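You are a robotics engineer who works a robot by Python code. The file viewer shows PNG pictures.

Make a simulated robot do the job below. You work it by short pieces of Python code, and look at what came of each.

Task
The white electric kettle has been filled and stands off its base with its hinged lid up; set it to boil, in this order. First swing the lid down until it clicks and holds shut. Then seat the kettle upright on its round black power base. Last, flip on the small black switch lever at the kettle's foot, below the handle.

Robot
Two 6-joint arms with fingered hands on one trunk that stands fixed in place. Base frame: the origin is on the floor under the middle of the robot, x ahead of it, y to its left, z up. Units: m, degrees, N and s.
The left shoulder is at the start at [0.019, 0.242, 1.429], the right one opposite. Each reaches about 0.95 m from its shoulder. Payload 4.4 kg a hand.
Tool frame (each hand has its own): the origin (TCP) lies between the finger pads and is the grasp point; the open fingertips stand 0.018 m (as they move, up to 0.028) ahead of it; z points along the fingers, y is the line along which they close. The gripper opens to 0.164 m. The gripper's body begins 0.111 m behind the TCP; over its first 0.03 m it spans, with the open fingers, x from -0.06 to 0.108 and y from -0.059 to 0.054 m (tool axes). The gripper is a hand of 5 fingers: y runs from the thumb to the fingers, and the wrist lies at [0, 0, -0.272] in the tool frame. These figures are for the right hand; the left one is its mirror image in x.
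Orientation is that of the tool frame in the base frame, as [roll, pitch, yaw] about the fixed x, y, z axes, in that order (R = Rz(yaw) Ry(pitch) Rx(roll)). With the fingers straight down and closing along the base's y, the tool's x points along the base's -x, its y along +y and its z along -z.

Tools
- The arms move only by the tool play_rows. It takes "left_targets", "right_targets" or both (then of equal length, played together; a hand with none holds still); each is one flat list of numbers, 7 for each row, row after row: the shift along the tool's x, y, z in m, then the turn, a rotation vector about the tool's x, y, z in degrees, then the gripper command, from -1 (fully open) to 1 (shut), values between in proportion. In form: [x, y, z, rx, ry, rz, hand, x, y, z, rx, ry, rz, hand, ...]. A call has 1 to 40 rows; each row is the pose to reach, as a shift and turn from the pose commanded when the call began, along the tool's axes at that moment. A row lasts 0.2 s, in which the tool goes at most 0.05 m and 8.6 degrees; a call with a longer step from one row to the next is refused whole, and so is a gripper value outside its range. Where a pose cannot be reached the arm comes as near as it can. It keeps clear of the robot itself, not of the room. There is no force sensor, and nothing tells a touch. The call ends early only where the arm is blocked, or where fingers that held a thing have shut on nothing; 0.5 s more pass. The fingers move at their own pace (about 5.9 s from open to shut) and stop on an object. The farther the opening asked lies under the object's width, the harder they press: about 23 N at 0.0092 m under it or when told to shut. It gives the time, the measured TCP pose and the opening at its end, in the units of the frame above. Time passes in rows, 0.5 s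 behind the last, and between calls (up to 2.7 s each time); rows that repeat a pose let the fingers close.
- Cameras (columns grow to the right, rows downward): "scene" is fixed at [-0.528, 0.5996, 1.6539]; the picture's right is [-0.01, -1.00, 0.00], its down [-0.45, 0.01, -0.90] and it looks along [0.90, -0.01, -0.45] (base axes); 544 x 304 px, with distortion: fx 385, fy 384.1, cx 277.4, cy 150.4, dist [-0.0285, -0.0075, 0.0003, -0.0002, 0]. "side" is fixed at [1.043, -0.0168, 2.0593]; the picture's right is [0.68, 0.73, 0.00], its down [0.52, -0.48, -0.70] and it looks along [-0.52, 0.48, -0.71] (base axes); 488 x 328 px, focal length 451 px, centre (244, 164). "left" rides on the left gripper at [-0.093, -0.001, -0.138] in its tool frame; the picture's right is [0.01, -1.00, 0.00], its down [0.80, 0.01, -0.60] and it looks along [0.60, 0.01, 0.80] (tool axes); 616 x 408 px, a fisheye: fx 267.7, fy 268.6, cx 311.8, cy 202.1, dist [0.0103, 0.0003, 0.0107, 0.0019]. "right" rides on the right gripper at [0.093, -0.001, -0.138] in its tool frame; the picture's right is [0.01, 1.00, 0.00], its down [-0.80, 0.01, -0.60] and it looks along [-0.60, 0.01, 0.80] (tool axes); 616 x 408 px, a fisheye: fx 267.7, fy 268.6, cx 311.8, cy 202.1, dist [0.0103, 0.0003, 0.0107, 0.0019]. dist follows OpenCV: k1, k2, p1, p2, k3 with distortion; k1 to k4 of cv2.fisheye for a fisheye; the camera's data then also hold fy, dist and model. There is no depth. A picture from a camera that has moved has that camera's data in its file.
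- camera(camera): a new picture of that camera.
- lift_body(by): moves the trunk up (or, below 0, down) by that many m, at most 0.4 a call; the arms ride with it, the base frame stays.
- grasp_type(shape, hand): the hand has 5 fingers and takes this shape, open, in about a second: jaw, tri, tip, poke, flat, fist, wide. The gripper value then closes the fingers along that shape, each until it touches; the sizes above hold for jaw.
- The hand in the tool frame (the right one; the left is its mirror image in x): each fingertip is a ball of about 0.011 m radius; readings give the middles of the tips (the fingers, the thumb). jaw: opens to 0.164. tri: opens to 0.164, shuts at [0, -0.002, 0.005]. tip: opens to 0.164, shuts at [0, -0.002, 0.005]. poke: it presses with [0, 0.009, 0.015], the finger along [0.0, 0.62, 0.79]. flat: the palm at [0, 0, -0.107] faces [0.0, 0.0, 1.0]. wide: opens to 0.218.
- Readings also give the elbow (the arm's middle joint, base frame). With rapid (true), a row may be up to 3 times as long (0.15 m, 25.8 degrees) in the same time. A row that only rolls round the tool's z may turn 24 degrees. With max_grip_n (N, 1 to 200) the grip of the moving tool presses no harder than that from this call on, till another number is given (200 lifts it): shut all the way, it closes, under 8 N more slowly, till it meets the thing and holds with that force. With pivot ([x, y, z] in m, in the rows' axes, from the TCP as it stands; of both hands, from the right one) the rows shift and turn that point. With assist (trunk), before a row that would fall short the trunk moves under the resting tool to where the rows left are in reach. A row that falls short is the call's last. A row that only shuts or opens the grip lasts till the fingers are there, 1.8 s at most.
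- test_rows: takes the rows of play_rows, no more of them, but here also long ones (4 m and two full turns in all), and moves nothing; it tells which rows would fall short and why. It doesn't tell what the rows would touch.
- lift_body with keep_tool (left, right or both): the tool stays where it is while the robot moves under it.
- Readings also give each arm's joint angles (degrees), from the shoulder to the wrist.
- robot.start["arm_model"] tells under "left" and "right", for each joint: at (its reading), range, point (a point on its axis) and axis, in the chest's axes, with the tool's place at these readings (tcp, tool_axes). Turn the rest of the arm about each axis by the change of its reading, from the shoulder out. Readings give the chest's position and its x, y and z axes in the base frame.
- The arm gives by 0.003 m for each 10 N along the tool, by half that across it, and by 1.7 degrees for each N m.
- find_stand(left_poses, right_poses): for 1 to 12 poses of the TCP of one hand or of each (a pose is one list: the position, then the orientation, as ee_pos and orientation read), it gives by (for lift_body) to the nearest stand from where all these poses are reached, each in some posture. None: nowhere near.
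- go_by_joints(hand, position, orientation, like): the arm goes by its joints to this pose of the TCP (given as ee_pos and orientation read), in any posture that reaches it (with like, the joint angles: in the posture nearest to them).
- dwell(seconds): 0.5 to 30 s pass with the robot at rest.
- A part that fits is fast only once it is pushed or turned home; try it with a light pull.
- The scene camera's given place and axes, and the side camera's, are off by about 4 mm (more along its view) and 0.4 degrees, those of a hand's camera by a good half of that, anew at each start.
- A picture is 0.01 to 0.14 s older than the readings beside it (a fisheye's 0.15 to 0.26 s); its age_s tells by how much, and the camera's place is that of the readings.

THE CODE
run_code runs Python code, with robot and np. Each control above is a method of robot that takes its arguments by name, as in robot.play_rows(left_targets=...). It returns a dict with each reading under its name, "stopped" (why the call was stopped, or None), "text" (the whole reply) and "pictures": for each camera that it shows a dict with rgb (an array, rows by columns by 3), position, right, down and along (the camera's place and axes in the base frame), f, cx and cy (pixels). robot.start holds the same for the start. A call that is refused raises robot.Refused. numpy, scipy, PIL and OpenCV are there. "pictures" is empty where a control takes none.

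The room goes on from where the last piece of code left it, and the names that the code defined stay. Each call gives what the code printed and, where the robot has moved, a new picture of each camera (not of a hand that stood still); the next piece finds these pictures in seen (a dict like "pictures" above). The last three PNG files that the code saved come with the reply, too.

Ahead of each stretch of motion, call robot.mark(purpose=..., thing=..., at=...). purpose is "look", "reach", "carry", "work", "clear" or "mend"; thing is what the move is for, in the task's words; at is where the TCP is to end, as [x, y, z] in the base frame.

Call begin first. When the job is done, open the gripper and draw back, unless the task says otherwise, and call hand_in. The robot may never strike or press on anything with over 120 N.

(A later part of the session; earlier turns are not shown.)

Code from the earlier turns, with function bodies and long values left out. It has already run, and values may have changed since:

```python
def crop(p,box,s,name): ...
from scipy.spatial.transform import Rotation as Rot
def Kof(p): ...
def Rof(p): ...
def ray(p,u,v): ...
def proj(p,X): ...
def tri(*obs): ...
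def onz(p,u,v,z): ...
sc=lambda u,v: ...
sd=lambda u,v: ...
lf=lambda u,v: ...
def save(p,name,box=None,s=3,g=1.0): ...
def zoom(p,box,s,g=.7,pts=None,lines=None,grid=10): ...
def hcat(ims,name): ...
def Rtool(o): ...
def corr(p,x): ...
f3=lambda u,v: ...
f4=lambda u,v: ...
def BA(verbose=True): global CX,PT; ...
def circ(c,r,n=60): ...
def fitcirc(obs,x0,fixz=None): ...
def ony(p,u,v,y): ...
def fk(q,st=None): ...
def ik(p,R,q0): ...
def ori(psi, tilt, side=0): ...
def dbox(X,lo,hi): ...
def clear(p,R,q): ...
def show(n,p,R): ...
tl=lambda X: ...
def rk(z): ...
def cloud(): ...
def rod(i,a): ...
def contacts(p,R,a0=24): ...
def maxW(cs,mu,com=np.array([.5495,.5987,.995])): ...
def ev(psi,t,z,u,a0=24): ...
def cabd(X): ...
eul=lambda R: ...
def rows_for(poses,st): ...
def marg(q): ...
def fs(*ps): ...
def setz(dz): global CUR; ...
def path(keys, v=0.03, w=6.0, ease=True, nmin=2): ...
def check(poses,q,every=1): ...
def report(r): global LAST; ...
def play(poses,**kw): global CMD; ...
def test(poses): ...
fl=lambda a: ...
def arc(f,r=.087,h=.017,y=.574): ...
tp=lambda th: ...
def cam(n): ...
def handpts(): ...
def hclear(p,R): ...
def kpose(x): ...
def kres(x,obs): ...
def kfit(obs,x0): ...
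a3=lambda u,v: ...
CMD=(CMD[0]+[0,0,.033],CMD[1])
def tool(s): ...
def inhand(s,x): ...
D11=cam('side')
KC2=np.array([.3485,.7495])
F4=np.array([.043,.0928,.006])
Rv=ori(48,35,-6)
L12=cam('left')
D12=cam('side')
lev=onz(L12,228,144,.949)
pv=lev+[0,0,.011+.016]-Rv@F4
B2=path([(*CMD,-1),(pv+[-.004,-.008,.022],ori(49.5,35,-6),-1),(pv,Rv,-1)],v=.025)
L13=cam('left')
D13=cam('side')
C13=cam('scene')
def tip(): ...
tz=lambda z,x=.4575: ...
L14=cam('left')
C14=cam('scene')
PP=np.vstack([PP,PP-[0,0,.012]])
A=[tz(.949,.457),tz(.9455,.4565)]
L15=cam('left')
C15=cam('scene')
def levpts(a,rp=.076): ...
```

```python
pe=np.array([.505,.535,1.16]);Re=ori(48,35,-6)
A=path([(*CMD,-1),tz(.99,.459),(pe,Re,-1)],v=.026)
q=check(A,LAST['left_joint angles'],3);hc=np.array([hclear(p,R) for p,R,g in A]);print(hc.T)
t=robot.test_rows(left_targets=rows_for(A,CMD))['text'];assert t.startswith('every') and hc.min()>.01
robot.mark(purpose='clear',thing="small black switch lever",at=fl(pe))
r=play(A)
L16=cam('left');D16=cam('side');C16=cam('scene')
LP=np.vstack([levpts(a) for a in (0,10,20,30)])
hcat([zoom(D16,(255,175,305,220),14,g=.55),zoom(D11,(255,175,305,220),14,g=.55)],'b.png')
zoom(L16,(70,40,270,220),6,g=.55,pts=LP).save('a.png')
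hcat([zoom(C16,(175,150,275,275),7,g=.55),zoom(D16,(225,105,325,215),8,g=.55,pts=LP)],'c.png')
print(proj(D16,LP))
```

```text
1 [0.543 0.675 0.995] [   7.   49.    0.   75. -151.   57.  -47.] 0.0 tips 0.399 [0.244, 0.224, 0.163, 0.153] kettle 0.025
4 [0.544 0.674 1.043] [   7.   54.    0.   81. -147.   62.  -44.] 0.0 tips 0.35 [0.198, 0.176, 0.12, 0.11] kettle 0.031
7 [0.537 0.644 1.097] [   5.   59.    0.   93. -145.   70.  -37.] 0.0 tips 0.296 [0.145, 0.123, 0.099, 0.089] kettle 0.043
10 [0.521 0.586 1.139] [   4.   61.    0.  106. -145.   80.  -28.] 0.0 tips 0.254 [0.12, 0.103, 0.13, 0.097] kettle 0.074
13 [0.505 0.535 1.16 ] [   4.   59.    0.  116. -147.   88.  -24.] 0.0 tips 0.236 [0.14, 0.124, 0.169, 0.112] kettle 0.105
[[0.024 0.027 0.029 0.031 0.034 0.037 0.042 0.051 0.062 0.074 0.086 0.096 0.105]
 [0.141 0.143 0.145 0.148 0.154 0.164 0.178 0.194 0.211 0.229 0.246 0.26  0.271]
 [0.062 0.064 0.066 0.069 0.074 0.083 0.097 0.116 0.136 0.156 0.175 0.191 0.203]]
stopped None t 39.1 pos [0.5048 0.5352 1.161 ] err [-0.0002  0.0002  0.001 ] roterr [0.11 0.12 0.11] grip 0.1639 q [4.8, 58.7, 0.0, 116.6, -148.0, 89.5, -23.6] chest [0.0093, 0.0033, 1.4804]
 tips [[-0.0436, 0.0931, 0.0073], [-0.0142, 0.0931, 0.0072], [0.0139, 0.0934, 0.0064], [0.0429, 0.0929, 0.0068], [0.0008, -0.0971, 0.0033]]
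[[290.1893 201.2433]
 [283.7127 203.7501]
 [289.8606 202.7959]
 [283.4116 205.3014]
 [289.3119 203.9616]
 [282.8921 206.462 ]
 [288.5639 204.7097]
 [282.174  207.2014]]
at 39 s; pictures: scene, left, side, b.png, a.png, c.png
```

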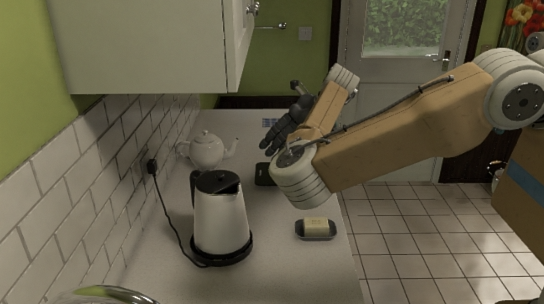

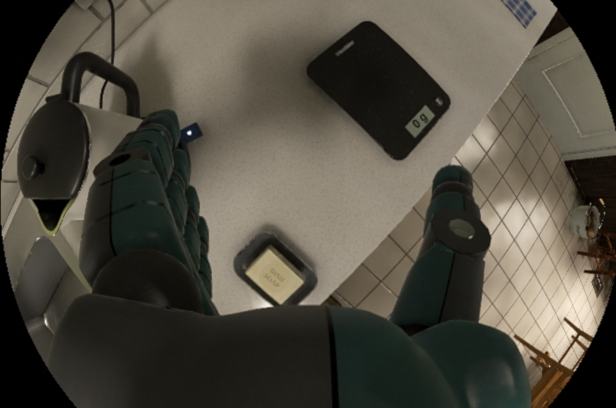

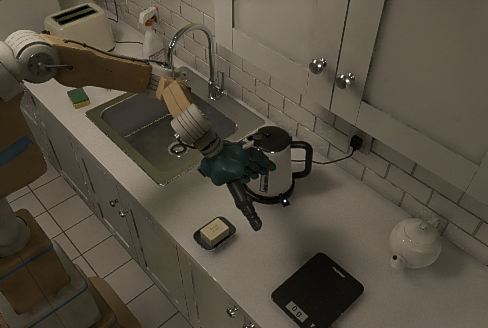

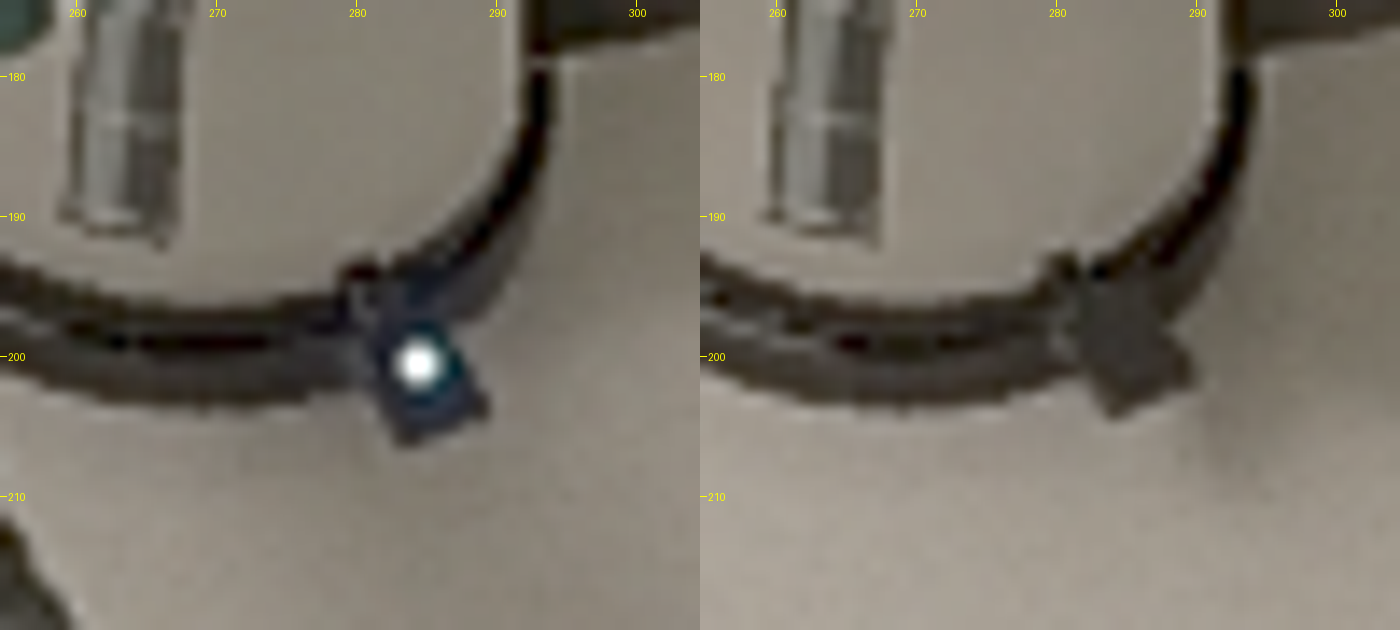

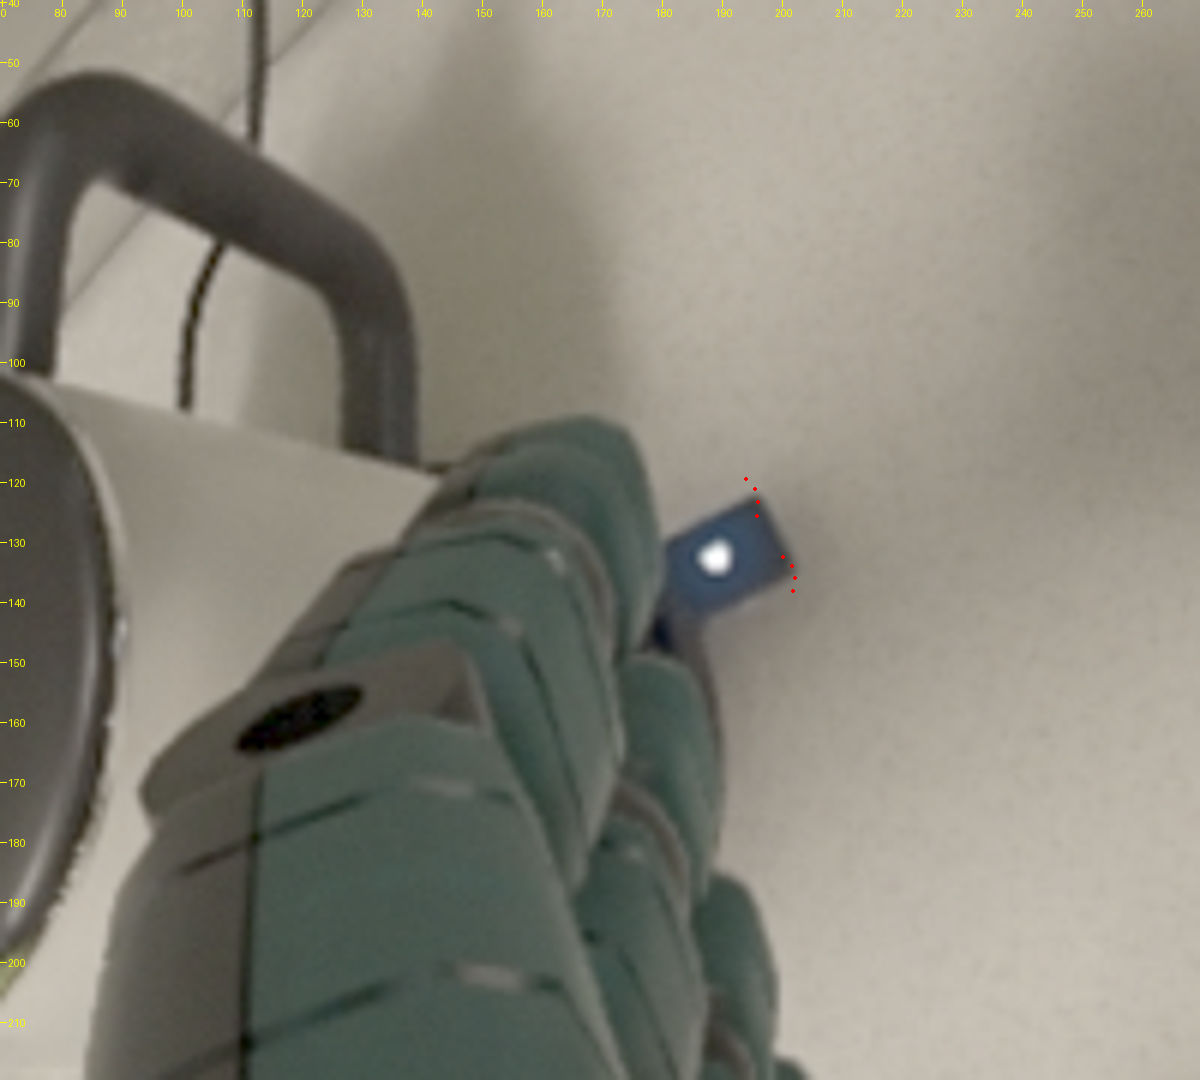

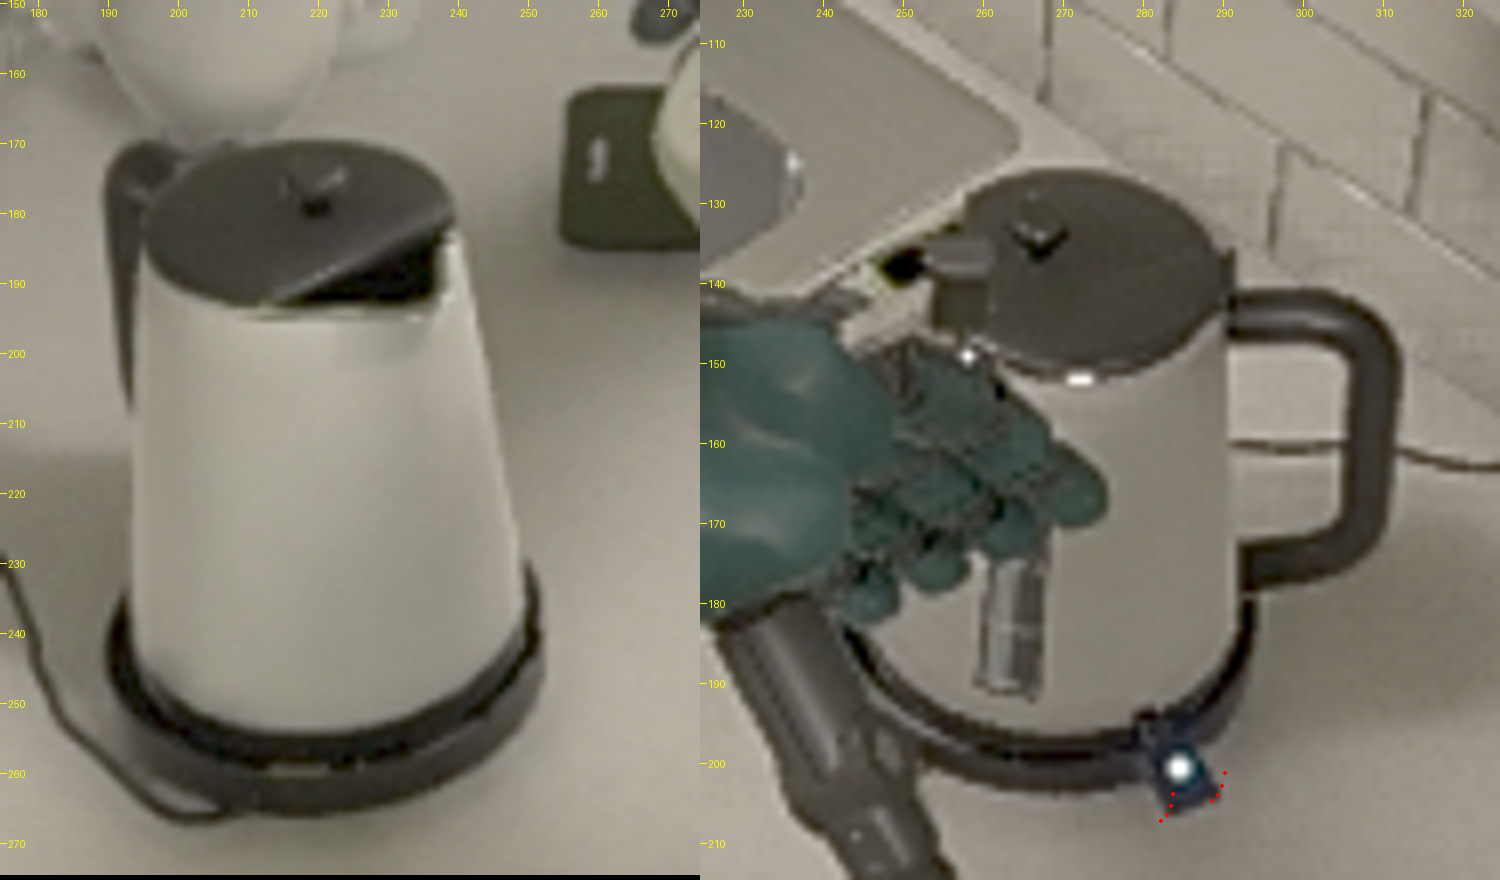

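Request:
hand_in()

```text
Handed in.
```

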